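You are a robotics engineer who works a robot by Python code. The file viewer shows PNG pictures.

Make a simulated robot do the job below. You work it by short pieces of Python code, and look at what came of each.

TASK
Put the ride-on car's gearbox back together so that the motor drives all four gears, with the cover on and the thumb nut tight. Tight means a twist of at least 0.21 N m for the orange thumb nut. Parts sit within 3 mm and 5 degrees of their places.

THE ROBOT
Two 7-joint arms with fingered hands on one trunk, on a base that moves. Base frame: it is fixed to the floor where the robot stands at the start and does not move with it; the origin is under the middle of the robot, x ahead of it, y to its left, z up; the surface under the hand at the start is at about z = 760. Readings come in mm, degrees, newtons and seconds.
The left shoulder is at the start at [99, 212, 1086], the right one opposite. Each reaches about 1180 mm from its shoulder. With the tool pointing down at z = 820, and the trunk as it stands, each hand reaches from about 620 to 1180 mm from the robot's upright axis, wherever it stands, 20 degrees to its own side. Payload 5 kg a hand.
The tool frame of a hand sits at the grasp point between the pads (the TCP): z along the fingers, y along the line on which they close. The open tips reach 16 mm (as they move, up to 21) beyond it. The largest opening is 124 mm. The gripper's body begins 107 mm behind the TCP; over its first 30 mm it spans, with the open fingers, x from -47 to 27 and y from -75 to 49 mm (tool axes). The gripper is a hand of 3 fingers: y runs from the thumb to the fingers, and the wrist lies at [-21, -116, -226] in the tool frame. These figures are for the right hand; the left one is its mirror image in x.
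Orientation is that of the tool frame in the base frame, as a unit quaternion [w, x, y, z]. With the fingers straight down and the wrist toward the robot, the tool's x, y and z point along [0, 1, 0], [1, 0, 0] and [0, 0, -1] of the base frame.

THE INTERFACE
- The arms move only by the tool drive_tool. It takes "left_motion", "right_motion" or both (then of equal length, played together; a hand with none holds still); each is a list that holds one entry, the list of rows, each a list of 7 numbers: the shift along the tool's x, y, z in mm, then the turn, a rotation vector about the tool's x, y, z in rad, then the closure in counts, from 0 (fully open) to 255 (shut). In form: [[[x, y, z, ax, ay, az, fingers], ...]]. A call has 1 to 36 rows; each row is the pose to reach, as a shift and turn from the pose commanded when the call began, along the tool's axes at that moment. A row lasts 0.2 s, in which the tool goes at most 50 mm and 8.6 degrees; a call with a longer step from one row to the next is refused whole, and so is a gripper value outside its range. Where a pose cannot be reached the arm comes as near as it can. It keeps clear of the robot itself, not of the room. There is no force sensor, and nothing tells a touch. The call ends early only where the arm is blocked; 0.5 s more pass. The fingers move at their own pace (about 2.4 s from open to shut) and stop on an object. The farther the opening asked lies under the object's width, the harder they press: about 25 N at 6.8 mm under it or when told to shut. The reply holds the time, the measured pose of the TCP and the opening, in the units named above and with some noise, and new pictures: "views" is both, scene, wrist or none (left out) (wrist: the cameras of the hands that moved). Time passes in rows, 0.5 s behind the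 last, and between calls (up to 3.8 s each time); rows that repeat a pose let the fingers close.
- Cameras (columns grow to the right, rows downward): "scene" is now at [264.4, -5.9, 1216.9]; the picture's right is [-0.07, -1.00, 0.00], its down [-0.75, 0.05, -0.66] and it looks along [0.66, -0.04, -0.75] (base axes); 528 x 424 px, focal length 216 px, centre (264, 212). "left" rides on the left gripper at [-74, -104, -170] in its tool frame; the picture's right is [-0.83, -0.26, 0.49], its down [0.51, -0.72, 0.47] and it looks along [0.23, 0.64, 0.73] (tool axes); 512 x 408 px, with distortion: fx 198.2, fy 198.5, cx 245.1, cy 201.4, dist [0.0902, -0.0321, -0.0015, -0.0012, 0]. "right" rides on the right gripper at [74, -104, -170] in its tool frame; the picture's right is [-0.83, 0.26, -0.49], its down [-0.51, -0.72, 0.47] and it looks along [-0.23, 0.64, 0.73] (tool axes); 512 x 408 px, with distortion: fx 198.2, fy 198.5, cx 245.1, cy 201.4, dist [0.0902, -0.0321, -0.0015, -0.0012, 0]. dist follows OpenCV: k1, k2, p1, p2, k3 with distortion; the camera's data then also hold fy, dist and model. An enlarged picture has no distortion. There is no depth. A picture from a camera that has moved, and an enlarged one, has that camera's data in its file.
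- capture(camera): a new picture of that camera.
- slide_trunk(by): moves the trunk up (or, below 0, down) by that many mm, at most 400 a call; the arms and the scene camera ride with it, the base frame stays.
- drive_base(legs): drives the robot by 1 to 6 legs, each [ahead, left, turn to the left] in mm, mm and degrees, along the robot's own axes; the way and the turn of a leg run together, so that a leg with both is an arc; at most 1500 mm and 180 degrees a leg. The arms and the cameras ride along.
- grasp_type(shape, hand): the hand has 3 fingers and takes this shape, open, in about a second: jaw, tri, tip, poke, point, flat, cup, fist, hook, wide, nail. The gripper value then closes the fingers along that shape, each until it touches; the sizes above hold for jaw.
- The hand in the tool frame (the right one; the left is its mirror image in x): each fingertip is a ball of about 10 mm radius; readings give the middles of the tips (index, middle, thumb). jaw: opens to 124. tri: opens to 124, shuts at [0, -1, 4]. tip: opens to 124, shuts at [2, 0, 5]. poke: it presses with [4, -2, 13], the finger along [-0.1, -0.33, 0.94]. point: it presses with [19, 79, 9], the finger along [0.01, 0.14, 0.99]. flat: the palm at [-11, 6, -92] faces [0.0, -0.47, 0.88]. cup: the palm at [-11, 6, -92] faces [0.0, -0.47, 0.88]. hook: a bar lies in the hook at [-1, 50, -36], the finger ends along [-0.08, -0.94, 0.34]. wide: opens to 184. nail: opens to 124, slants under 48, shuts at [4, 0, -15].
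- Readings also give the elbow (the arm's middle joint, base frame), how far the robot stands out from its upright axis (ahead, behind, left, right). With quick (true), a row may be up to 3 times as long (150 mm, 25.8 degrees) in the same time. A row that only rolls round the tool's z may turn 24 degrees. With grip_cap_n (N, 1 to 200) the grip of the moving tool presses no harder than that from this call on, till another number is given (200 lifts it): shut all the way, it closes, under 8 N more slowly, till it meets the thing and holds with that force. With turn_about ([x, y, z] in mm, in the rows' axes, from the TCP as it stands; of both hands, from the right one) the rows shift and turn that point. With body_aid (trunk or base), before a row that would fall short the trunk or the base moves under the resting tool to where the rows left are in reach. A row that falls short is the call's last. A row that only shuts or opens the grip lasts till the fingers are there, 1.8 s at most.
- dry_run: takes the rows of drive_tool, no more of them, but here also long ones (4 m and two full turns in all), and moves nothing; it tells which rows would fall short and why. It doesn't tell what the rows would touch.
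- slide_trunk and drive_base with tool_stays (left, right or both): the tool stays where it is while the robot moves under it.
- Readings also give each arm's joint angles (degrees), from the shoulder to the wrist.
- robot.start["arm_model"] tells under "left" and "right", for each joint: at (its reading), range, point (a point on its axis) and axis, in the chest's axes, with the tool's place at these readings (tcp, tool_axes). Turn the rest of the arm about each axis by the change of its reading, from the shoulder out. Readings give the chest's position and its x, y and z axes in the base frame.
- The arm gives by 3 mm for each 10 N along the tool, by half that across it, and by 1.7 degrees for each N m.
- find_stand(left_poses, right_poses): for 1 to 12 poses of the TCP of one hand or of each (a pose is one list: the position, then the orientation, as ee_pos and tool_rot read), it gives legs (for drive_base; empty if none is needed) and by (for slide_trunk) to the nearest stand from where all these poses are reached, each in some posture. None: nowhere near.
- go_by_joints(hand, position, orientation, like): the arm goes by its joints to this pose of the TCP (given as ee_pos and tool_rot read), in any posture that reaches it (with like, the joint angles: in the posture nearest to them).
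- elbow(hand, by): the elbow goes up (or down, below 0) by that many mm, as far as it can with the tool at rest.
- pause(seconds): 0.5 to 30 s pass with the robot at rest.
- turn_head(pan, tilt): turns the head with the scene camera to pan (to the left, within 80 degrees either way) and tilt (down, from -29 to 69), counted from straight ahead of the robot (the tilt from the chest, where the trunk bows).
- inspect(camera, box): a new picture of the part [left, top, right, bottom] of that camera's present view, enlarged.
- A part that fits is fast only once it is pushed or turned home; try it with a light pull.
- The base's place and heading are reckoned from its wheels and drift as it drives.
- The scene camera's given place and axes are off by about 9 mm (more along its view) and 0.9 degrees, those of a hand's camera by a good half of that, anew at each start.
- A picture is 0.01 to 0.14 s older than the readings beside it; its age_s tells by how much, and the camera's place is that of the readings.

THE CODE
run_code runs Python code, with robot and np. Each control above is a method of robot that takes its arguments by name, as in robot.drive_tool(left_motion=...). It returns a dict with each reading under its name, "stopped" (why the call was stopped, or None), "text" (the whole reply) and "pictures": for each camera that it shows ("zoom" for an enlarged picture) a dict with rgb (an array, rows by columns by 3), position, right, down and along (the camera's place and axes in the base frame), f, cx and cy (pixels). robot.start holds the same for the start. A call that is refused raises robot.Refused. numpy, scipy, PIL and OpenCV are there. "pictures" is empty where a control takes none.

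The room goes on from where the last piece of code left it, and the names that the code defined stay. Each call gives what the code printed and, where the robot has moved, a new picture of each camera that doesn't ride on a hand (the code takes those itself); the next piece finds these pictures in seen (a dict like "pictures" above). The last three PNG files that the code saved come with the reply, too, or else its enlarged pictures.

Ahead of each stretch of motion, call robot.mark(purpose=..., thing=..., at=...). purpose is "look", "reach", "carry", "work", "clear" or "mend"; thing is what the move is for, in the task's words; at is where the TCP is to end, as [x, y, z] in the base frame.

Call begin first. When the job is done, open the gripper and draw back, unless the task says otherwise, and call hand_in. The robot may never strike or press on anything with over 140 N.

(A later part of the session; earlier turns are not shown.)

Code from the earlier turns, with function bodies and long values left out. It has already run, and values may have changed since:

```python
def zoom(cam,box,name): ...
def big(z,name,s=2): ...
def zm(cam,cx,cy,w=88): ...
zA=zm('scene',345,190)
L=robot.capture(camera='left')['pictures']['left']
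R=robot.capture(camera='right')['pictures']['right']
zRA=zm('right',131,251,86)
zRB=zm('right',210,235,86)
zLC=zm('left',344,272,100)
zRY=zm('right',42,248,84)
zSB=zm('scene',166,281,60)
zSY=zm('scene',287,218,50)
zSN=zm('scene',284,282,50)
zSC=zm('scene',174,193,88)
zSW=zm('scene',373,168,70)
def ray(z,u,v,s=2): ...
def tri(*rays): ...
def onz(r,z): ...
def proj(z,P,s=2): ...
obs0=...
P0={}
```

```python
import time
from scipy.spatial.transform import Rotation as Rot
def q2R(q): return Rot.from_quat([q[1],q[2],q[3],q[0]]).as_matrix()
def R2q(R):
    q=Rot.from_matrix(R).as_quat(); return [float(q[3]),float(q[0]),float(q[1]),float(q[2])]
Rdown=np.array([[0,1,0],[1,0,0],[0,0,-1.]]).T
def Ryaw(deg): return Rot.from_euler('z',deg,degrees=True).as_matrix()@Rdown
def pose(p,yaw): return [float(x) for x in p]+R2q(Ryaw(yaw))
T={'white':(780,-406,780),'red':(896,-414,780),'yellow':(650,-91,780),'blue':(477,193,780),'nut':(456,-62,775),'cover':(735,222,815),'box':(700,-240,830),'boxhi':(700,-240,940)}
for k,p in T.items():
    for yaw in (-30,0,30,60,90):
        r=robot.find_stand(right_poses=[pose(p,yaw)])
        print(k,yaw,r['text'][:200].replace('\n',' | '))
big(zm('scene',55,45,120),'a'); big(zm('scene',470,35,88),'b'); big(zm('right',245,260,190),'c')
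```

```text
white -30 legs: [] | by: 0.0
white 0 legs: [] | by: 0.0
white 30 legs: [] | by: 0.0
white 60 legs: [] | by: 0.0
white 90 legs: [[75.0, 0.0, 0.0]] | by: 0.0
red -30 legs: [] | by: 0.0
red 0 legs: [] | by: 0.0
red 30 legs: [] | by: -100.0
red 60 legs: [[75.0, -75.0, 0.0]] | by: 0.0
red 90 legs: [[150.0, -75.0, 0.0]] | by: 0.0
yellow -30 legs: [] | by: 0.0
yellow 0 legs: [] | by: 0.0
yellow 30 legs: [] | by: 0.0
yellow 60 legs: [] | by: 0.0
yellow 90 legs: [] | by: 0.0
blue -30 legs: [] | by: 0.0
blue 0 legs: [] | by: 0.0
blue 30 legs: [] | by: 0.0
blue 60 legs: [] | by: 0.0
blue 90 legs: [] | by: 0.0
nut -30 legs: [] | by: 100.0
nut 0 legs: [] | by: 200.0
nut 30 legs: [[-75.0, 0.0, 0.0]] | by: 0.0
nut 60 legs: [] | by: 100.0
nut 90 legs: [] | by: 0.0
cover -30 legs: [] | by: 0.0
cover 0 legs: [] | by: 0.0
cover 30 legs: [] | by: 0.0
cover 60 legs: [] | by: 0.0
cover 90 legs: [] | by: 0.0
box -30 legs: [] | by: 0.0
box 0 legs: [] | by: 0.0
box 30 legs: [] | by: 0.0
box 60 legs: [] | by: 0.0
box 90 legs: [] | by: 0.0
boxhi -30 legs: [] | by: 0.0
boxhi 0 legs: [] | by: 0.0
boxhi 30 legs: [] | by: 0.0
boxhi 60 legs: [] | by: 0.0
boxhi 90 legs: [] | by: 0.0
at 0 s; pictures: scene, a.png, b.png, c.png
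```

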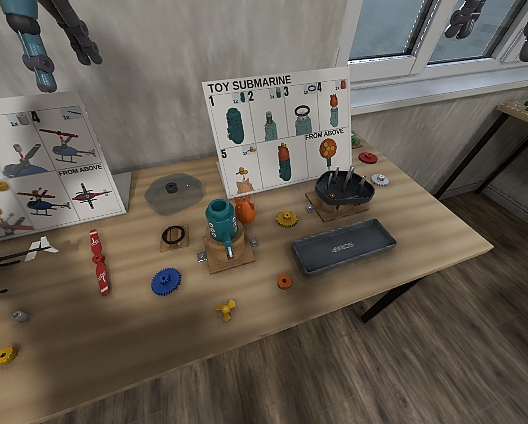

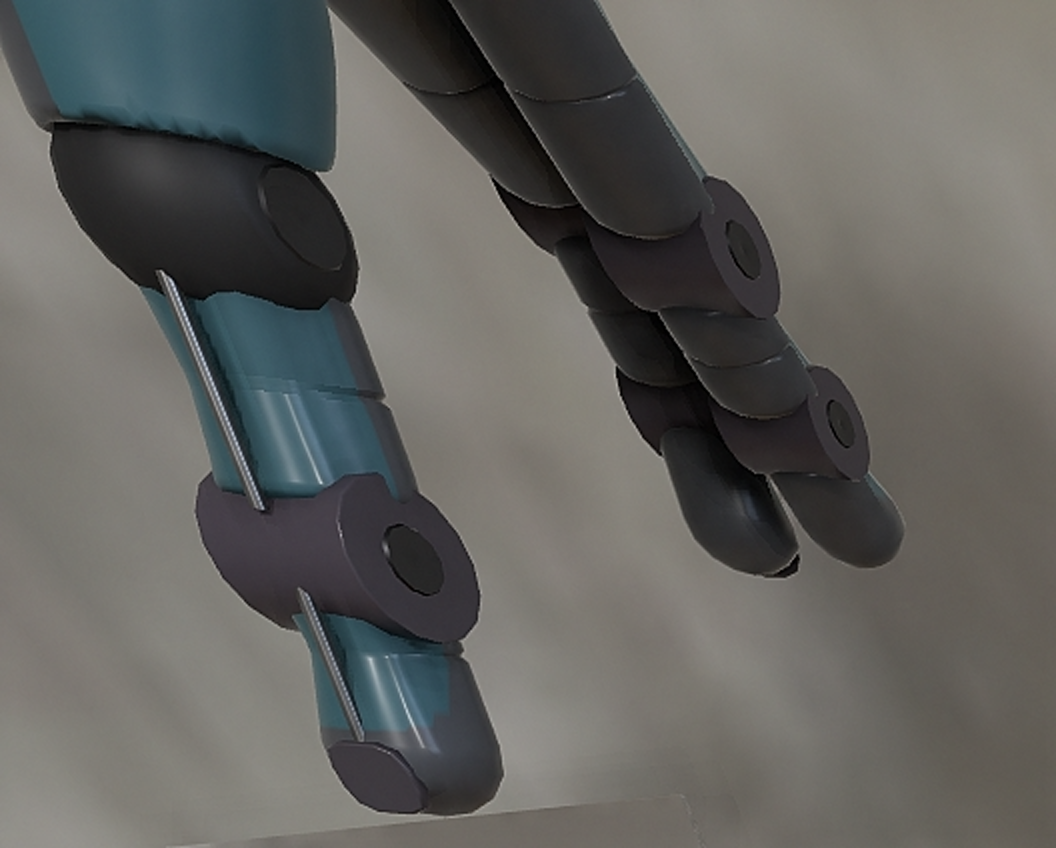

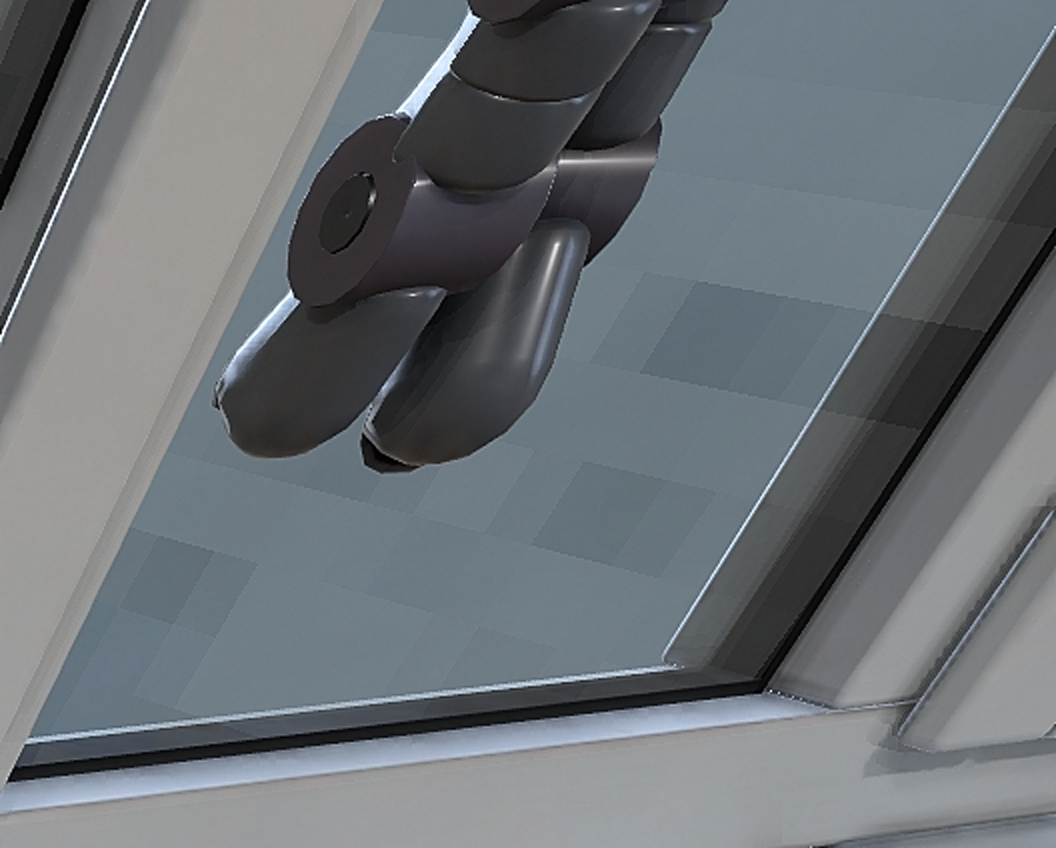

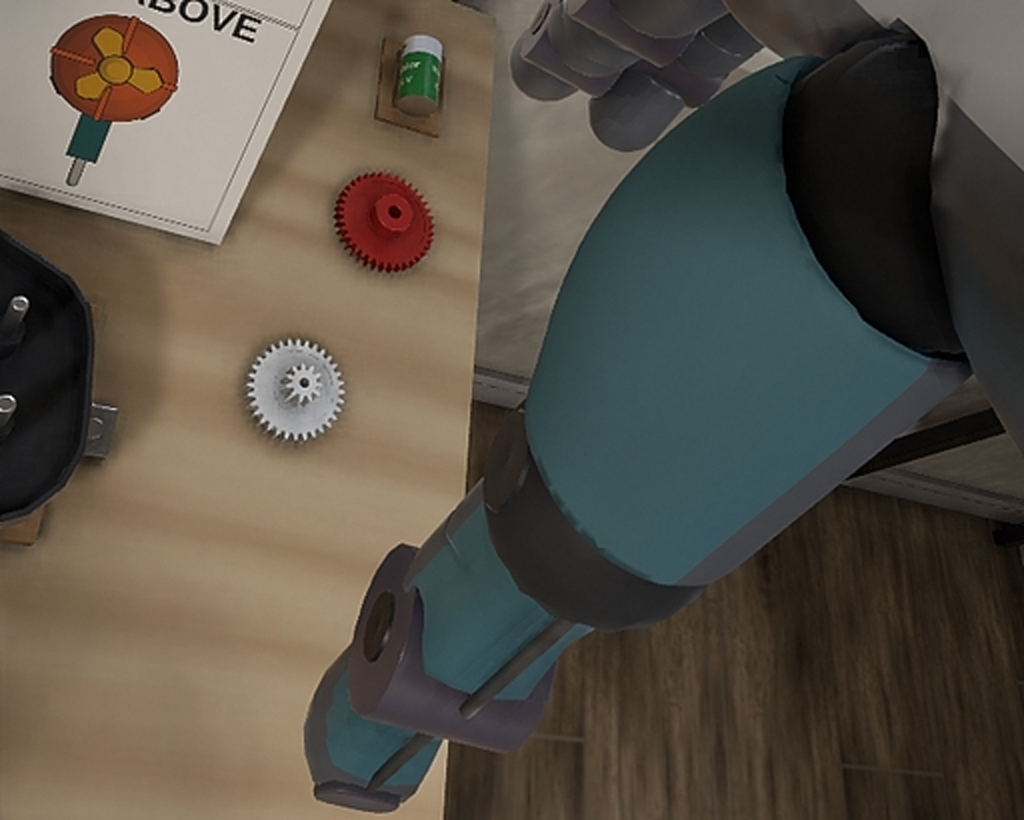

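```python
import pickle,os
lib=r'''
import numpy as np, cv2
from PIL import Image
from scipy.spatial.transform import Rotation as Rot
from scipy.optimize import least_squares
CAL={'scene':np.zeros(6),'right':np.zeros(6),'left':np.zeros(6)}
VIEWS={}
class View:
    def __init__(s,name,cam,tiles,raw=None,read=None):
        s.name=name;s.cam=cam;s.tiles=tiles;s.raw=raw;s.read=read;s.d=np.zeros(6)
        s.p0=np.mean([t['position'] for t in tiles],0)
        M=np.mean([np.stack([t['right'],t['down'],t['along']],1) for t in tiles],0)
        U,_,Vt=np.linalg.svd(M); s.R0=U@Vt
        VIEWS[name]=s
    def pose(s,cal=None,d=None):
        c=CAL[s.cam] if cal is None else cal
        d=s.d if d is None else d
        R=s.R0@Rot.from_rotvec(np.radians(c[3:])).as_matrix(); p=s.p0+s.R0@c[:3]
        p=p+R@d[:3]; R=R@Rot.from_rotvec(np.radians(d[3:])).as_matrix()
        return p,R
    def norm(s,P,pose=None):
        p,R=s.pose() if pose is None else pose
        q=(np.asarray(P,float)-p)@R
        return q[...,:2]/q[...,2:3]
    def ray(s,n):
        p,R=s.pose(); d=R@np.array([n[0],n[1],1.]); return p,d/np.linalg.norm(d)
    def sample_n(s,n):
        out=np.zeros(n.shape[:-1]+(3,),np.uint8); best=np.full(n.shape[:-1],-1.)
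        for t in s.tiles:
            H,W=t['rgb'].shape[:2]
            u=n[...,0]*t['f']+t['cx']; v=n[...,1]*t.get('fy',t['f'])+t['cy']
            m=np.minimum(np.minimum(u,W-u),np.minimum(v,H-v))
            sc=np.where(m>1.5,min(t['f'],1400)//100*1000+m,-1)
            k=sc>best
            if k.any():
                im=cv2.remap(t['rgb'],(u-.5).astype(np.float32),(v-.5).astype(np.float32),cv2.INTER_CUBIC)
                out[k]=im[k]; best[k]=sc[k]
        return out
    def sample(s,P): return s.sample_n(s.norm(P))
    def ortho(s,c,half,res,ex=(0,-1,0),ey=(-1,0,0)):
        N=int(round(2*half/res)); g=(np.arange(N)+.5)*res-half
        P=np.asarray(c,float)+g[None,:,None]*np.array(ex,float)+g[:,None,None]*np.array(ey,float)
        return s.sample(P)
    def look(s,c,half,N=900,up=(0,0,1)):
        p,R=s.pose(); a=np.asarray(c,float)-p; a/=np.linalg.norm(a)
        r=np.cross(a,up); r/=np.linalg.norm(r); dn=np.cross(a,r)
        return Look(s,np.asarray(c,float),half,N,r,dn)
    def top(s,c,half,N=900): return Look(s,np.asarray(c,float),half,N,np.array([0,-1.,0]),np.array([-1.,0,0]))
class Look:
    def __init__(s,v,c,half,N,ex,ey):
        s.v=v;s.c=c;s.half=half;s.N=N;s.ex=ex;s.ey=ey;s.res=2*half/N;s.ps=v.pose()
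        s.im=v.ortho(c,half,s.res,ex,ey)
    def P(s,u,v): 
        u=np.asarray(u,float);v=np.asarray(v,float)
        return s.c+(u*s.res-s.half)[...,None]*s.ex+(v*s.res-s.half)[...,None]*s.ey
    def n(s,u,v): return s.v.norm(s.P(u,v),s.ps)
    def uv(s,P):
        n=s.v.norm(P); p,R=s.ps
        d=np.concatenate([n,np.ones(n.shape[:-1]+(1,))],-1)@R.T
        nn=np.cross(s.ex,s.ey); t=((s.c-p)@nn)/(d@nn); Q=p+d*t[...,None]-s.c
        return np.stack([(Q@s.ex+s.half)/s.res,(Q@s.ey+s.half)/s.res],-1)
    def dots(s,P,col=(0,255,0),r=1):
        for u in s.uv(np.asarray(P,float).reshape(-1,3)):
            cv2.circle(s.im,(int(round((u[0]-.5)*8)),int(round((u[1]-.5)*8))),r*8,col,-1,cv2.LINE_AA,3)
        return s
    def gain(s,g=0.6):
        s.im=(255*(s.im/255.)**g).astype(np.uint8); return s
    def save(s,name): Image.fromarray(s.im).save(name+'.png'); return s
def circ(c,r,n=72):
    a=np.linspace(0,2*np.pi,n,endpoint=False); return np.asarray(c,float)+r*np.stack([np.cos(a),np.sin(a),0*a],1)
def sidebyside(ls,name): Image.fromarray(np.concatenate([l.im if hasattr(l,'im') else l for l in ls],1)).save(name+'.png')
'''
open('lib.py','w').write(lib); exec(lib)
def size(cam): return (528,424) if cam=='scene' else (512,408)
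def grid_tiles(cam,box,w):
    W,H=size(cam); h=w*H/W; x0,y0,x1,y1=box
    x0=max(x0,0);y0=max(y0,0);x1=min(x1,W);y1=min(y1,H)
    nx=max(1,int(np.ceil((x1-x0-w)/(w*.85)))+1); ny=max(1,int(np.ceil((y1-y0-h)/(h*.85)))+1)
    xs=np.linspace(x0+w/2,x1-w/2,nx) if nx>1 else [(x0+x1)/2]
    ys=np.linspace(y0+h/2,y1-h/2,ny) if ny>1 else [(y0+y1)/2]
    return [zm(cam,float(x),float(y),w) for y in ys for x in xs]
t=time.time()
S0=View('S0','scene',grid_tiles('scene',(100,50,420,340),88))
R0=View('R0','right',grid_tiles('right',(0,10,280,408),86))
L0=View('L0','left',grid_tiles('left',(200,0,512,408),86))
print(time.time()-t,len(S0.tiles),len(R0.tiles),len(L0.tiles))
for v in (S0,R0,L0): print(np.std([t['position'] for t in v.tiles],0),np.std([t['along'] for t in v.tiles],0)*57.3)
S0.top((680,-100,760),400,1000).save('a'); R0.top((680,-100,760),400,1000).save('b'); L0.top((680,-100,760),400,1000).save('c')
```

```text
46.02513790130615 25 28 35
[0. 0. 0.] [0. 0. 0.]
[0. 0. 0.] [0. 0. 0.]
[0. 0. 0.] [0. 0. 0.]
at 0 s; pictures: a.png, b.png, c.png
```

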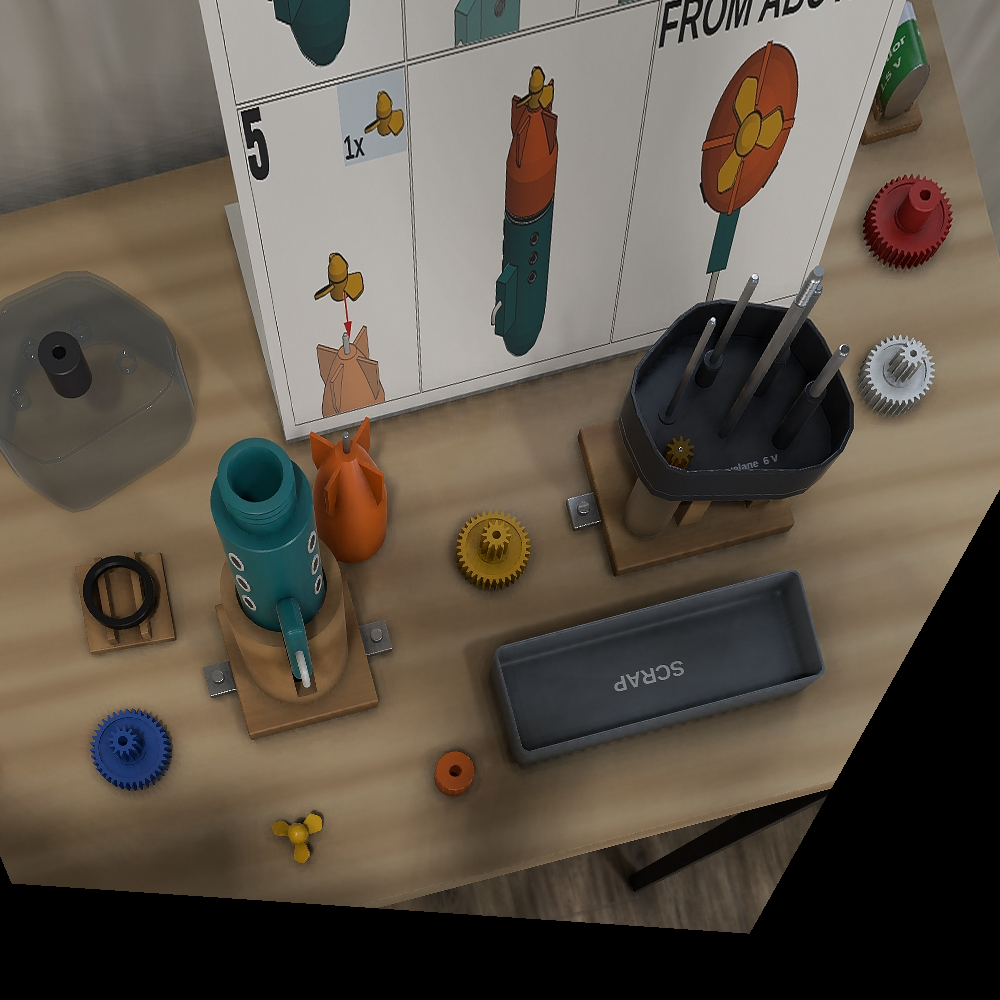

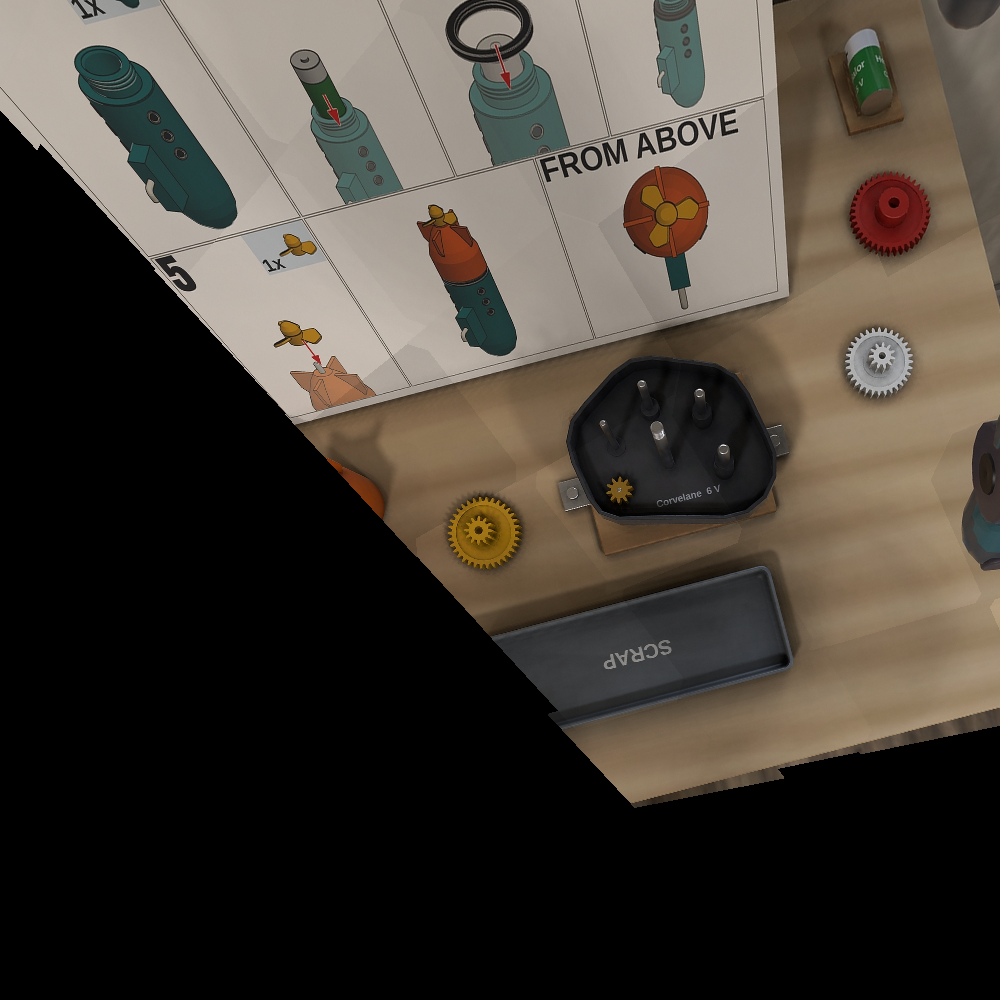

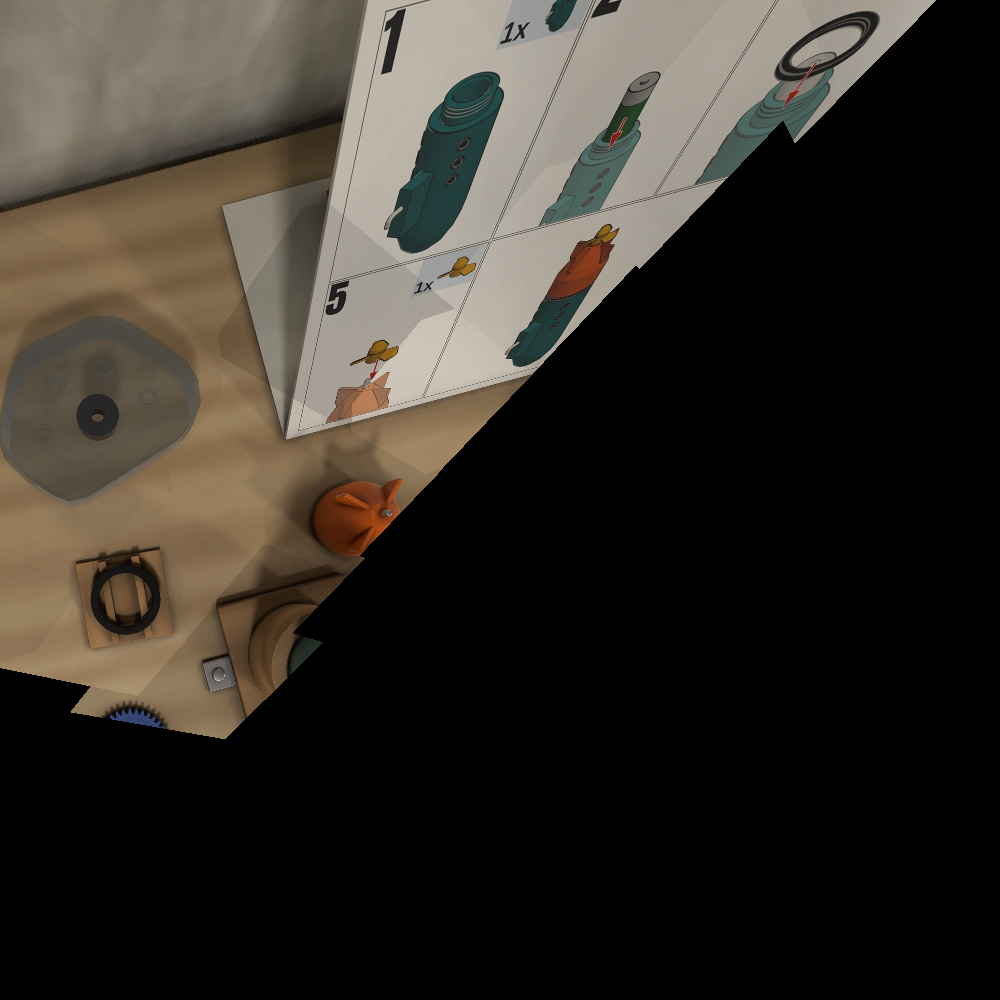

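```python
def rawn(pic,u,v):
    if 'dist' in pic:
        K=np.array([[pic['f'],0,pic['cx']],[0,pic['fy'],pic['cy']],[0,0,1]])
        return cv2.undistortPoints(np.array([[[u,v]]],float),K,pic['dist'])[0,0]
    return np.array([(u-pic['cx'])/pic['f'],(v-pic['cy'])/pic['f']])
sp=robot.start['pictures']['scene']
TL,e=tri(S0.ray(rawn(sp,202,81)),L0.ray(rawn(L,340.5,122.5))); print(TL,e)
TR,e=tri(S0.ray(rawn(sp,347,65)),R0.ray(rawn(R,233,132))); print(TR,e)
BL=np.array([729,71,760.])
cex=np.array([843-729+0,-335-71,0.]);cex/=np.linalg.norm(cex)
cey=BL-TL; cey-=cex*(cey@cex); print(np.linalg.norm(cey)); cey/=np.linalg.norm(cey); print(cex,cey)
cc=BL+cex*210-cey*150
LK={v.name:Look(v,cc,230,920,cex,cey) for v in (S0,R0,L0)}
LK['S0'].save('a');LK['R0'].save('b');LK['L0'].save('c')
```

```text
[ 876.1  109.6 1027.2] [2.71, 2.71]
[ 967.5  -288.87 1034.39] [1.66, 1.66]
307.43525342602345
[ 0.27 -0.96  0.  ] [-0.48 -0.13 -0.87]
at 0 s; pictures: a.png, b.png, c.png
```

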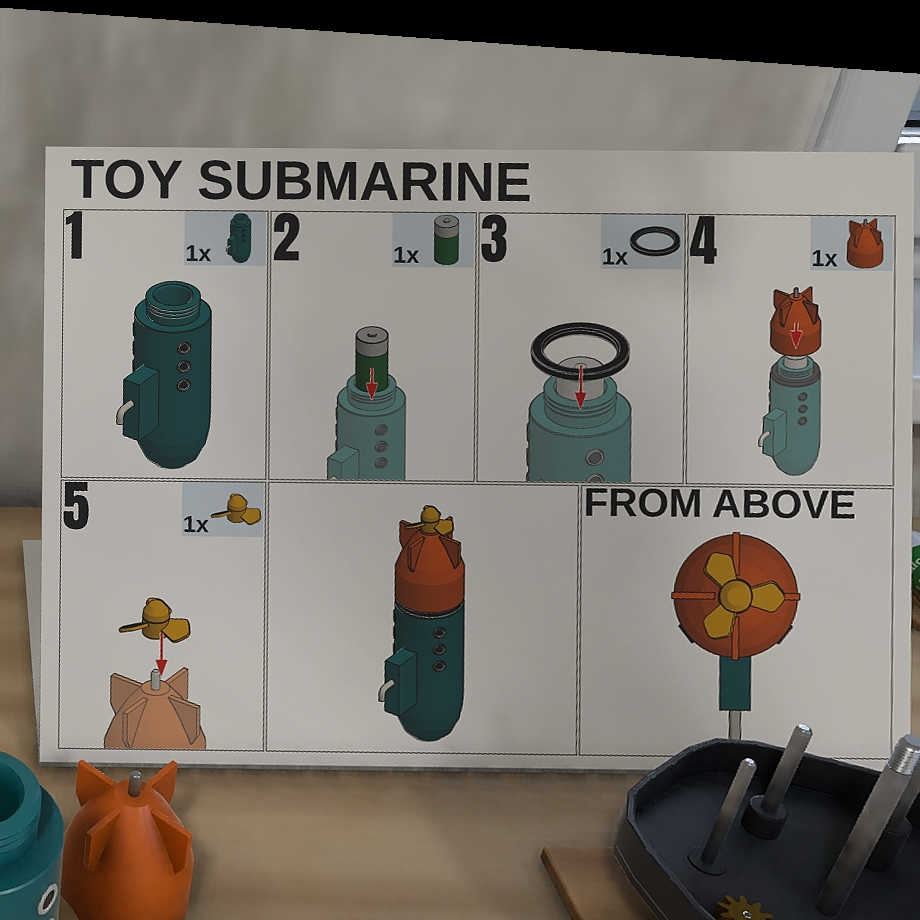

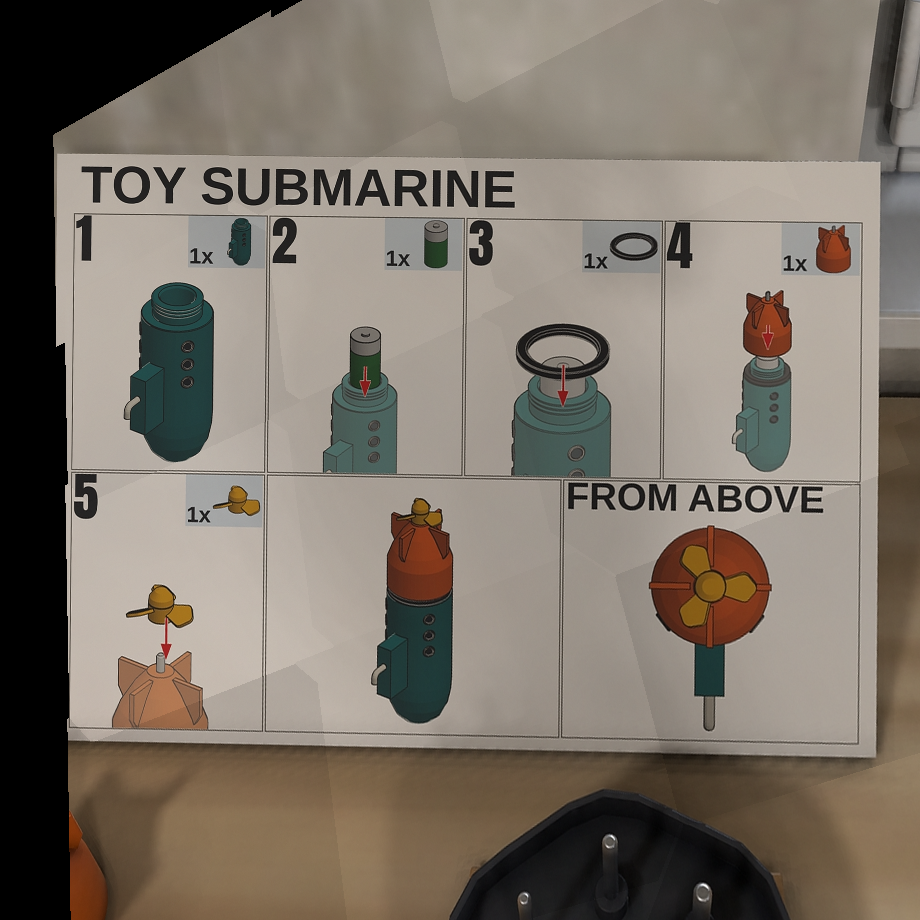

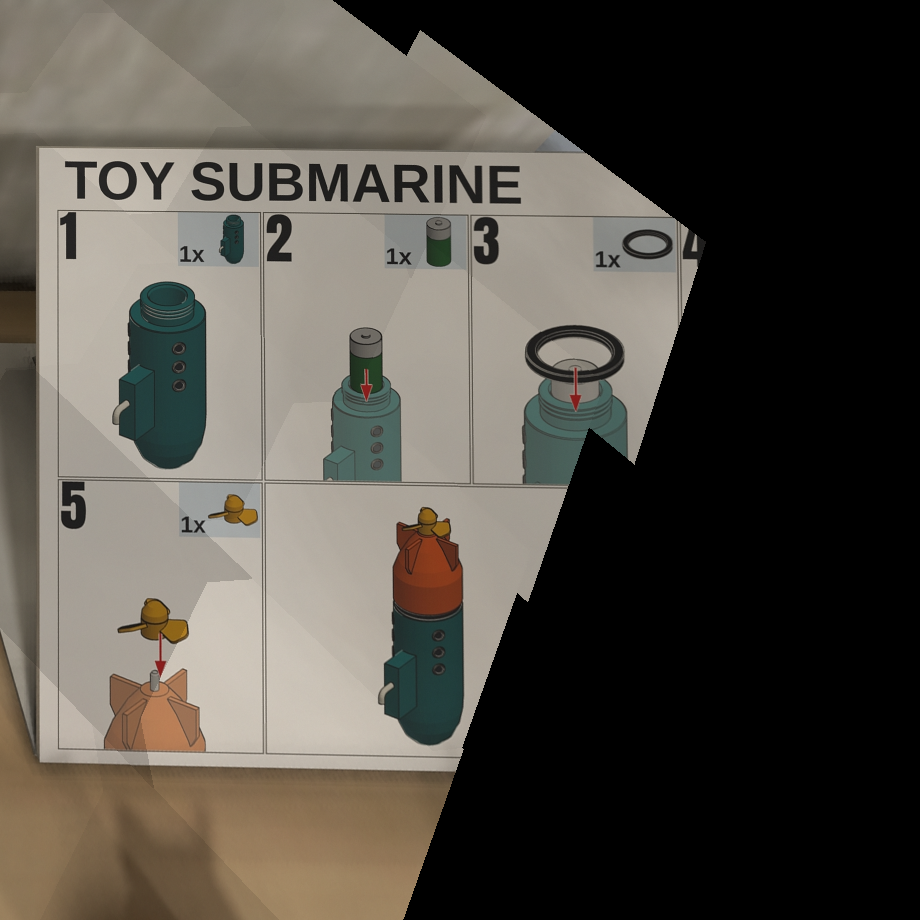

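```python
OBS={}  # name -> {view: normalized xy}
def addobs(k,vname,n): OBS.setdefault(k,{})[vname]=np.array(n,float)
def zn(z,u,v): return ((u/2-z['cx'])/z['f'],(v/2-z['cy'])/z['f'])
for k,o in obs0.items():
    for z,u,v in o:
        vn='S0' if abs(z['position'][0]-264.4)<1 else 'R0' if z['position'][1]<0 else 'L0'
        addobs(k,vn,zn(z,u,v))
def gray(im):
    g=cv2.cvtColor(im,cv2.COLOR_RGB2GRAY).astype(np.float32); return g
sift=cv2.SIFT_create(3000)
ref=LK['R0']; gr=gray(ref.im)
mask=np.zeros(gr.shape,np.uint8); mask[165:735,80:865]=255
CP=cv2.goodFeaturesToTrack(gr,120,0.03,28,mask=mask,blockSize=7)[:,0]
for i,p in enumerate(CP): addobs(f'c{i}','R0',ref.n(p[0]+.5,p[1]+.5))
def match_card(lk,h=14,thr=0.9):
    k1,d1=sift.detectAndCompute(gray(ref.im).astype(np.uint8),mask); k2,d2=sift.detectAndCompute(gray(lk.im).astype(np.uint8),None)
    m=[a for a,b in cv2.BFMatcher().knnMatch(d1,d2,k=2) if a.distance<0.75*b.distance]
    H,inl=cv2.findHomography(np.float32([k1[a.queryIdx].pt for a in m]),np.float32([k2[a.trainIdx].pt for a in m]),cv2.RANSAC,2.)
    w=cv2.warpPerspective(gray(lk.im),H,gr.shape[::-1],flags=cv2.INTER_CUBIC|cv2.WARP_INVERSE_MAP)
    n=0
    for i,p in enumerate(CP):
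        x,y=int(p[0]),int(p[1]); T_=gr[y-h:y+h+1,x-h:x+h+1]; S_=w[y-h-4:y+h+5,x-h-4:x+h+5]
        if S_.min()<2: continue
        c=cv2.matchTemplate(S_,T_,cv2.TM_CCOEFF_NORMED); _,mx,_,(a,b)=cv2.minMaxLoc(c)
        if mx<thr or not(0<a<8 and 0<b<8): continue
        dx=.5*(c[b,a-1]-c[b,a+1])/(c[b,a-1]-2*c[b,a]+c[b,a+1]); dy=.5*(c[b-1,a]-c[b+1,a])/(c[b-1,a]-2*c[b,a]+c[b+1,a])
        q=H@np.array([x+a-4+dx,y+b-4+dy,1]); q=q[:2]/q[2]
        addobs(f'c{i}',lk.v.name,lk.n(q[0]+.5,q[1]+.5)); n+=1
    print(lk.v.name,'inl',inl.sum(),'matched',n)
match_card(LK['S0']);match_card(LK['L0'])
PT={}
from scipy.sparse import lil_matrix
SIG={'scene':np.array([5,5,9,.55,.55,.55]),'right':np.array([3,3,4,.35,.35,.35]),'left':np.array([3,3,4,.35,.35,.35])}
VERT=[('p1','p1b'),('p2','p2b'),('p4','p4b'),('stud','studb')]
SAMEZ=[('p1','p2'),('p2','p3'),('p3','p4'),('white','red'),('white','yellow')]
ZPRI={'screwL':(764,3)}
EXTRA=[]
def BA(sd=(0.3,0.06),verbose=True):
    names=[k for k in OBS if len(OBS[k])>=2]
    vs=sorted({v for k in names for v in OBS[k]}); cams=['scene','right','left']
    for k in names:
        if k not in PT: PT[k]=tri(*[VIEWS[v].ray(n) for v,n in OBS[k].items()])[0]
    ix={k:i for i,k in enumerate(names)}
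    per={v:([ix[k] for k in names if v in OBS[k]],np.array([OBS[k][v] for k in names if v in OBS[k]])) for v in vs}
    x0=np.concatenate([CAL[c] for c in cams]+[VIEWS[v].d for v in vs]+[PT[k] for k in names])
    o=18+6*len(vs); sdv=np.array([sd[0]]*3+[sd[1]]*3)
    def f(x,parts=False):
        P=x[o:].reshape(-1,3); r=[]; rp={}
        for j,v in enumerate(vs):
            V=VIEWS[v]; c=x[6*cams.index(V.cam):][:6]
            e=(V.norm(P[per[v][0]],V.pose(c,x[18+6*j:24+6*j]))-per[v][1])*1200
            rp[v]=e; e=e/0.6; nn=np.linalg.norm(e,axis=1,keepdims=True); e=e/(1+(nn/3)**2)**.25
            r.append(e.ravel()); r.append(x[18+6*j:24+6*j]/sdv)
        for i,c in enumerate(cams): r.append(x[6*i:6*i+6]/SIG[c])
        g=lambda k:P[ix[k]]
        for a,b in VERT: r.append((g(a)-g(b))[:2]/0.5)
        for a,b in SAMEZ: r.append([(g(a)-g(b))[2]/0.4])
        for a,(z,s) in ZPRI.items(): r.append([(g(a)[2]-z)/s])
        for fn in EXTRA: r.append(np.atleast_1d(fn(g)))
        return rp if parts else np.concatenate(r)
    s=least_squares(f,x0,method='trf',x_scale='jac',max_nfev=25)
    x=s.x
    for i,c in enumerate(cams): CAL[c]=x[6*i:6*i+6].copy()
    for j,v in enumerate(vs): VIEWS[v].d=x[18+6*j:24+6*j].copy()
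    for k in names: PT[k]=x[o:].reshape(-1,3)[ix[k]].copy()
    cov=np.linalg.inv(s.jac.T@s.jac); sg=np.sqrt(np.diag(cov))
    if verbose:
        for i,c in enumerate(cams): print(c,CAL[c],'+-',sg[6*i:6*i+6])
        rp=f(x,True)
        for v in vs:
            nn=np.linalg.norm(rp[v],axis=1)
            print(v,len(nn),'rms',round(float(np.sqrt((nn**2).mean())),2),'d',VIEWS[v].d,[(names[per[v][0][i]],round(float(nn[i]),1)) for i in np.where(nn>2)[0]])
        for k in names:
            if not(k[0]=='c' and k[1].isdigit()): print(k,PT[k],sg[o+3*ix[k]:][:3])
BA()
for a,b in(('motor','p1'),('p1','p2'),('p2','p3'),('p3','p4')): print(a,b,np.linalg.norm((PT[a]-PT[b])[:2]))
```

```text
S0 inl 304 matched 43
L0 inl 197 matched 73
scene [-7.21 -5.95 15.22 -0.06  0.   -0.16] +- [2.35 2.29 2.86 0.18 0.18 0.18]
right [ 3.09  0.61 -8.16  0.01 -0.29 -0.23] +- [2.54 2.11 2.49 0.19 0.16 0.18]
left [ 2.76  2.    5.17  0.25 -0.27  0.05] +- [2.51 2.15 2.4  0.19 0.19 0.17]
L0 74 rms 0.11 d [ 0.03  0.02  0.03  0.01 -0.01  0.  ] []
R0 108 rms 0.18 d [ 0.03  0.01 -0.05  0.   -0.01 -0.01] []
S0 58 rms 0.24 d [-0.03 -0.02  0.02 -0.    0.   -0.  ] []
p1 [ 702.82 -199.53  863.31] [2.75 2.44 2.28]
p2 [ 728.59 -225.02  863.33] [2.82 2.51 2.28]
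p3 [ 722.76 -263.77  863.46] [2.84 2.6  2.29]
p4 [ 685.79 -279.48  863.4 ] [2.8  2.61 2.3 ]
stud [ 689.84 -238.73  895.55] [2.73 2.49 2.21]
motor [ 668.89 -203.44  819.45] [2.76 2.46 2.43]
p1b [ 702.8  -199.74  810.32] [2.81 2.48 2.46]
studb [ 689.94 -238.53  809.91] [2.81 2.55 2.47]
p2b [ 728.63 -225.1   820.16] [2.86 2.55 2.44]
p4b [ 685.28 -279.24  840.53] [2.82 2.63 2.38]
screwL [ 678.74 -156.89  763.7 ] [2.83 2.44 2.56]
white [ 785.01 -402.15  776.55] [3.28 3.22 2.59]
red [ 905.15 -410.98  776.57] [3.72 3.4  2.62]
yellow [646.26 -86.14 776.62] [2.74 2.33 2.57]
cover [737.04 222.76 816.04] [2.94 2.65 2.61]
motor p1 34.1457850393411
p1 p2 36.250793484368074
p2 p3 39.19235019726201
p3 p4 40.17536269773047
at 0 s; pictures: none, as the robot has not moved
```

```python
ls=[R0.top(PT[k],36,500) for k in ('white','yellow','red')]
ls2=[S0.top(PT[k],36,500) for k in ('white','yellow','red')]
Image.fromarray(np.concatenate([np.concatenate([l.gain(.7).im for l in ls],1),np.concatenate([l.gain(.7).im for l in ls2],1)],0)).save('a.png')
def harm(v,c,r,ns,dr=0.3):
    a=np.linspace(0,2*np.pi,720,endpoint=False)
    P=np.asarray(c,float)+np.array([r-dr,r,r+dr])[:,None,None]*np.stack([np.cos(a),np.sin(a),0*a],1)[None]
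    g=v.sample(P).astype(float).mean(0); g-=g.mean(0)
    F=np.abs(np.fft.rfft(g,axis=0)).sum(1); ns=np.array(list(ns)); return int(ns[np.argmax(F[ns])]),round(F[ns].max()/720,1)
for k,rs in (('white',(25,26,27)),('yellow',(27,28,29)),('red',(30,31,32))):
    print(k,[harm(R0,PT[k]-[0,0,11],r,range(25,50)) for r in rs],[harm(R0,PT[k],r,range(8,16)) for r in (8,9,10)])
PT['blue']=onz(S0.ray(zn(zSB,490,374)),776.6); print(PT['blue'])
print('blue',[harm(S0,PT['blue']-[0,0,11],r,range(25,50)) for r in (28,29,30,31)],[harm(S0,PT['blue'],r,range(8,16)) for r in (8,9,10)])
print('motor',[harm(R0,PT['motor'],r,range(8,16)) for r in (7,8,9)])
R0.top(PT['p1b']*[0,0,1]+[693,-240,20],90,900).gain(.55).save('b')
```

```text
white [(32, np.float64(91.7)), (32, np.float64(83.3)), (32, np.float64(45.4))] [(11, np.float64(71.8)), (11, np.float64(66.0)), (11, np.float64(37.9))]
yellow [(34, np.float64(49.6)), (34, np.float64(39.4)), (34, np.float64(9.1))] [(12, np.float64(43.3)), (12, np.float64(50.4)), (12, np.float64(42.5))]
red [(38, np.float64(19.6)), (37, np.float64(17.4)), (38, np.float64(7.7))] [(14, np.float64(0.4)), (12, np.float64(0.3)), (13, np.float64(0.3))]
[489.35 196.41 776.6 ]
blue [(36, np.float64(27.3)), (36, np.float64(23.9)), (36, np.float64(16.4)), (36, np.float64(7.5))] [(12, np.float64(33.2)), (12, np.float64(34.7)), (12, np.float64(27.7))]
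motor [(10, np.float64(50.3)), (10, np.float64(49.5)), (10, np.float64(39.8))]
at 0 s; pictures: a.png, b.png
```

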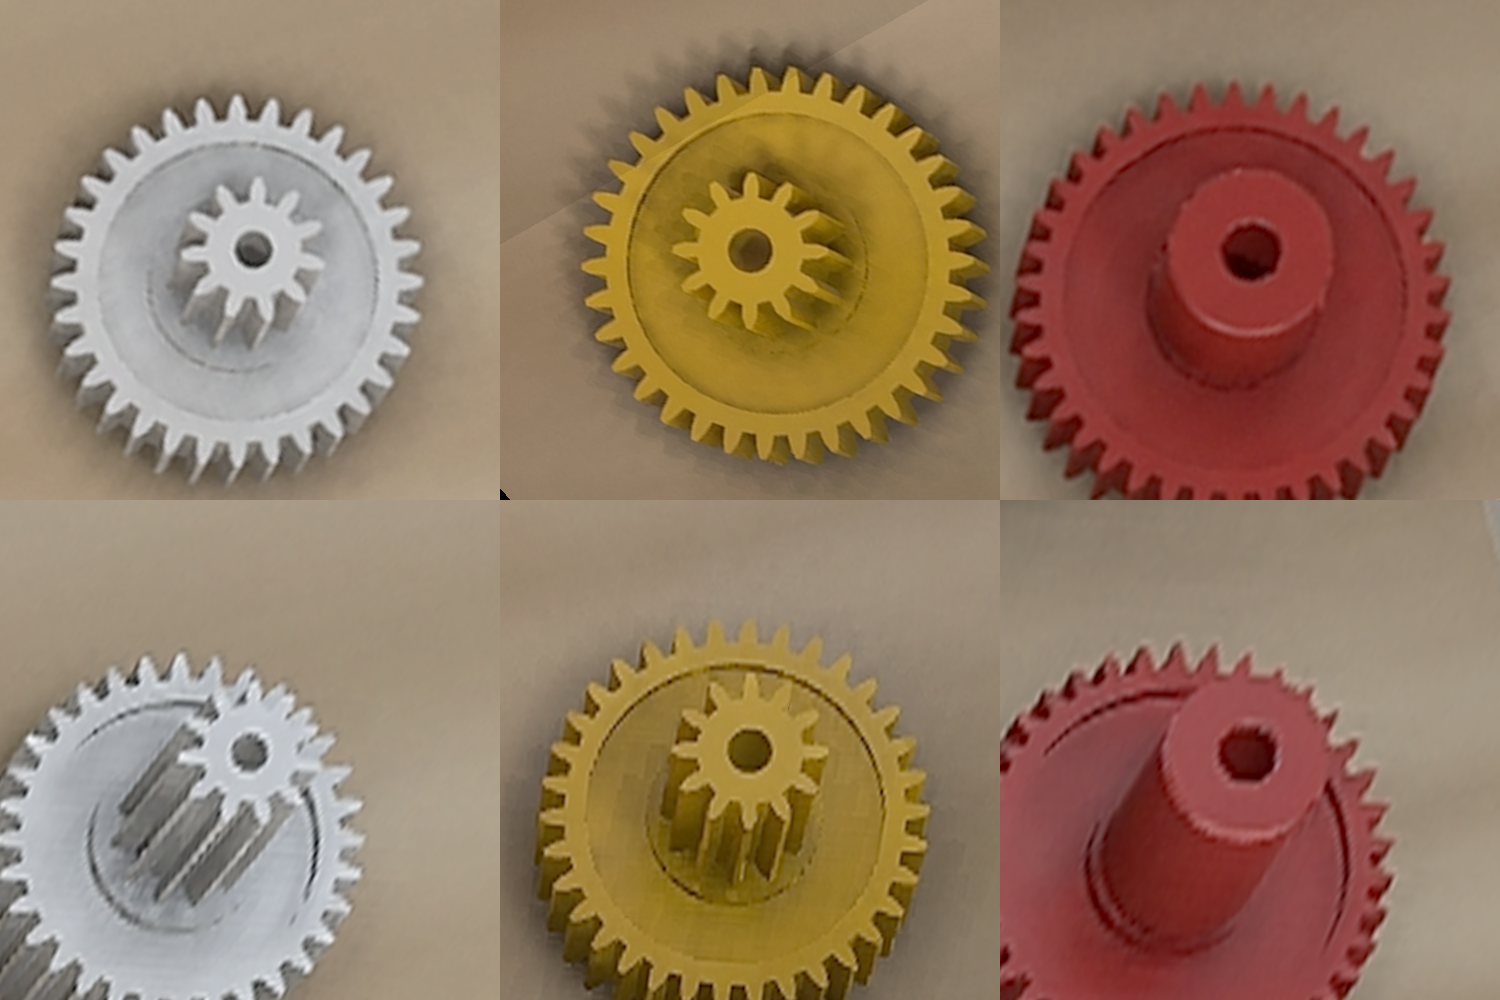

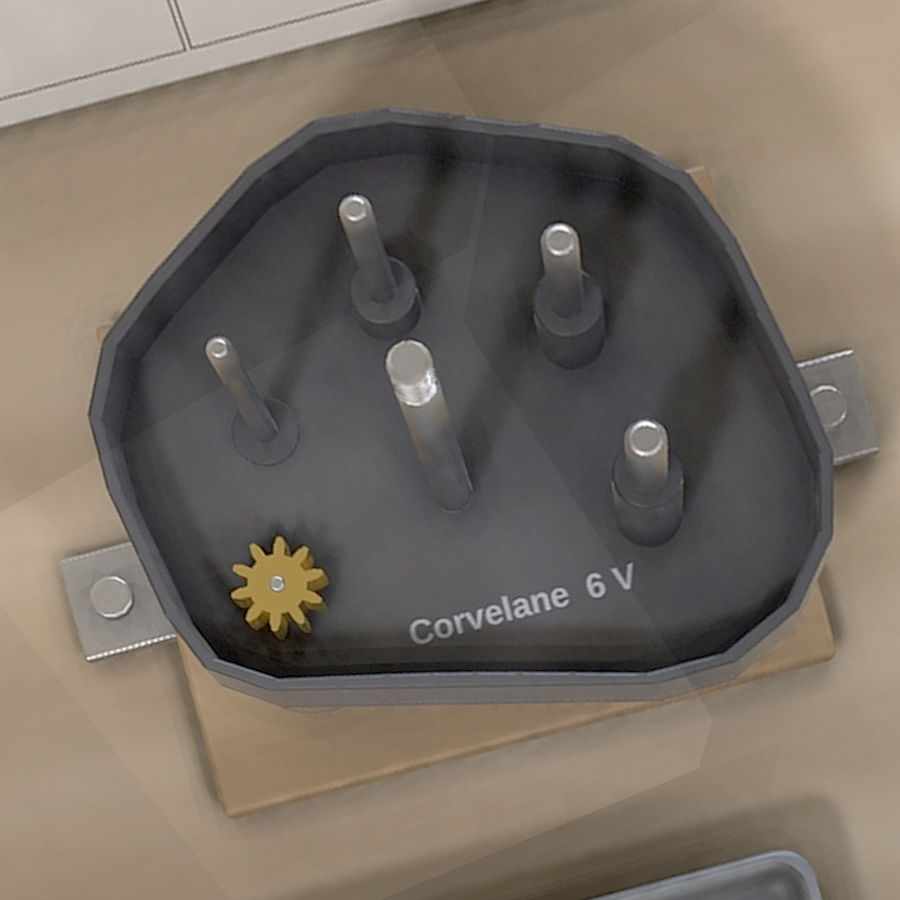

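```python
lib2=r'''
from scipy.interpolate import CubicSpline, PchipInterpolator
def cnt(gap): return float(np.clip(255*(1-gap/124.),0,255))
def rel_row(p0,R0_,p,R,g): return [float(x) for x in np.concatenate([R0_.T@(np.asarray(p,float)-p0),Rot.from_matrix(R0_.T@R).as_rotvec(),[g]])]
def asR(y): return Ryaw(y) if np.isscalar(y) else y
def path(hand,wps,vmax=42,wmax=7.5,nmin=2,start=None):
    # wps: list of (pos, yaw or R, grip counts); smooth curve through them, eased in and out
    p0,R0_,g0=CMD[hand] if start is None else start
    P=np.array([p0]+[np.asarray(w[0],float) for w in wps]); Rs=[R0_]+[asR(w[1]) for w in wps]
    V=np.array([Rot.from_matrix(R@R0_.T).as_rotvec() for R in Rs]); G=np.array([g0]+[w[2] for w in wps],float)
    L=np.maximum(np.maximum(np.linalg.norm(np.diff(P,axis=0),axis=1)/vmax,np.degrees(np.linalg.norm(np.diff(V,axis=0),axis=1))/wmax),1e-3)
    s=np.concatenate([[0],np.cumsum(L)]); f=PchipInterpolator(s,np.c_[P,V,G])
    n=max(nmin,int(np.ceil(s[-1]))+2)
    while True:
        w=np.ones(n)
        if n>=5: w[0]=.45;w[1]=.85;w[-1]=.3;w[-2]=.7
        elif n>=3: w[0]=.7;w[-1]=.5
        X=f(np.concatenate([[0],np.cumsum(w)])/w.sum()*s[-1])
        if np.linalg.norm(np.diff(X[:,:3],axis=0),axis=1).max()<min(49,vmax*1.2) and np.degrees(np.linalg.norm(np.diff(X[:,3:6],axis=0),axis=1)).max()<min(8.5,wmax*1.2): break
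        n+=1
    return [(x[:3],Rot.from_rotvec(x[3:6]).as_matrix()@R0_,float(np.clip(x[6],0,255))) for x in X[1:]]
def rows_of(hand,ps): 
    p0,R0_,_=CMD[hand]; return [rel_row(p0,R0_,*x) for x in ps]
def yaw_of(R): return float(np.degrees(np.arctan2(R[1,1],R[0,1])))
def show(r,hands):
    for h in hands:
        R=q2R(r[h+'_tool_rot'])
        print(h,'pos',np.array(r[h+'_ee_pos']),'cmd',CMD[h][0],'yaw %.2f'%yaw_of(R),'z-axis',np.degrees(R[:2,2]),'gap',r[h+'_finger_gap'],'tips',r[h+'_fingertips'],'\n   q',r[h+'_joint angles'],'elbow',r[h+'_elbow'])
    print('t',r['clock'],'stopped',r['stopped'],'chest',r['chest position'],'base',r['robot x, y, heading'])
def play(dry=False,**kw):
    global LAST
    ps={h:list(kw.pop(h)) for h in ('left','right') if h in kw}
    n=max(len(x) for x in ps.values())
    for h in ps: ps[h]+= [ps[h][-1]]*(n-len(ps[h]))
    a={h+'_motion':[rows_of(h,x)] for h,x in ps.items()}
    if dry:
        r=robot.dry_run(**a); print(n,'rows:',r['text']); return r
    r=robot.drive_tool(views='none',**a,**kw); LAST=r
    for h in ps: CMD[h]=ps[h][-1]
    HIST.append((dict(CMD),r))
    print(n,'rows'); show(r,ps)
    if r['stopped']: print(r['text'])
    return r
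'''
open('lib2.py','w').write(lib2); exec(lib2)
HIST=[]; LAST=robot.start
CMD={h:(np.array(robot.start[h+'_ee_pos']),Rdown.copy(),0.) for h in('left','right')}
def dr(hand,wps):
    r=robot.dry_run(**{hand+'_motion':[rows_of(hand,[(w[0],asR(w[1]),100.) for w in wps])]}); print(r['text'],'\n'); return r
r=dr('right',[((785,-402,900),-20),((785,-402,783),-20),((785,-402,920),-20),((703,-200,920),10),((703,-200,833),10),((703,-200,920),10),((646,-86,900),10),((646,-86,783),10),((646,-86,920),0),((728,-225,920),-13),((728,-225,843),-13),((728,-225,930),-13),((905,-411,900),-25),((905,-411,783),-25),((850,-411,920),-25),((686,-280,920),-30),((686,-280,860),-30),((686,-280,930),-30),((468,-58,900),30),((468,-58,775),30)])
print(r.keys())
r=dr('left',[((489,196,900),0),((489,196,783),0)])
r=dr('left',[((489,196,900),-40),((489,196,783),-40)])
r=dr('left',[((737,223,900),0),((737,223,815),0),((737,223,1020),0),((690,-238,1000),-15),((690,-238,870),-15)])
```

```text
right hand would fall short: row 19, 20 (row 19: joint 4 at its end (1 is at the shoulder); short by 133.0 mm and 26.0 degrees; the last pose is in reach with the trunk moved by 100.0 mm; with body_aid the robot looks for a place from which the rows are in reach)
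right fingertips at the last pose, as now bent (base frame): [[526.0, -15.0, 770.0], [539.0, -36.0, 769.0], [406.0, -94.0, 772.0]] 

dict_keys(['stopped', 'text', 'right hand would fall short', 'right fingertips at the last pose, as now bent (base frame)', 'pictures'])
left hand would fall short: row 1, 2 (row 1: joint 4 at its end (1 is at the shoulder); short by 89.0 mm and 0.0 degrees; the last pose is in reach with the trunk moved by 150.0 mm; with body_aid the robot looks for a place from which the rows are in reach)
left fingertips at the last pose, as now bent (base frame): [[560.0, 188.0, 778.0], [560.0, 213.0, 777.0], [417.0, 197.0, 781.0]] 

left hand would fall short: row 1, 2 (row 1: joint 4 at its end (1 is at the shoulder); short by 43.0 mm and 5.0 degrees; the last pose is in reach with the trunk moved by 50.0 mm; with body_aid the robot looks for a place from which the rows are in reach)
left fingertips at the last pose, as now bent (base frame): [[537.0, 144.0, 778.0], [553.0, 163.0, 777.0], [434.0, 243.0, 781.0]] 

every row is in reach
left fingertips at the last pose, as now bent (base frame): [[756.0, -264.0, 865.0], [763.0, -240.0, 864.0], [620.0, -219.0, 867.0]]
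at 0 s; pictures: scene
```

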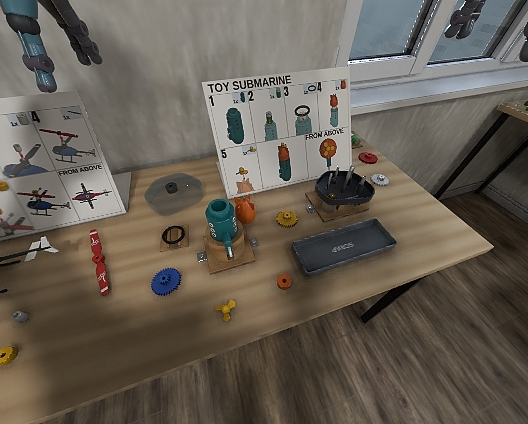

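```python
def drs(hand,wps):
    r=robot.dry_run(**{hand+'_motion':[rows_of(hand,[(w[0],asR(w[1]),100.) for w in wps])]}); return r['text'].split('\n')[0]
for y in (-55,-65,-75,-90):
    print('blue',y,drs('left',[((560,230,950),y*.8),((489,196,850),y),((489,196,780),y),((489,196,850),y),((560,150,1000),y),((722,-264,950),-10),((722,-264,850),-10)]))
for y in (70,80,90,100):
    print('nut',y,drs('right',[((690,-238,950),20),((550,-130,900),y),((468,-58,830),y),((468,-58,772),y),((468,-58,830),y),((690,-238,950),y),((690,-238,900),y)]+[((690,-238,900),a) for a in range(y-30,-181,-30)]))
```

```text
blue -55 every row is in reach
blue -65 every row is in reach
blue -75 every row is in reach
blue -90 every row is in reach
nut 70 right hand would fall short: row 2, 3, 6, 7, 8 (row 2: joint 7 at its end (1 is at the shoulder); short by 49.0 mm and 13.0 degrees; another posture of the arm reaches the last pose; with body_aid the robot looks for a place from which the rows are in reach)
nut 80 right hand would fall short: row 2, 3, 4, 6, 7, 8, 9 (row 2: joint 7 at its end (1 is at the shoulder); short by 76.0 mm and 26.0 degrees; another posture of the arm reaches the last pose; with body_aid the robot looks for a place from which the rows are in reach)
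nut 90 right hand would fall short: row 2, 3, 4, 5, 6, 7, 8, 9 (row 2: joint 7 at its end (1 is at the shoulder); short by 99.0 mm and 39.0 degrees; another posture of the arm reaches the last pose; with body_aid the robot looks for a place from which the rows are in reach)
nut 100 right hand would fall short: row 2, 3, 4, 5, 6, 7, 8, 9 (row 2: joint 7 at its end (1 is at the shoulder); short by 109.0 mm and 50.0 degrees; another posture of the arm reaches the last pose; with body_aid the robot looks for a place from which the rows are in reach)
at 0 s; pictures: scene
```

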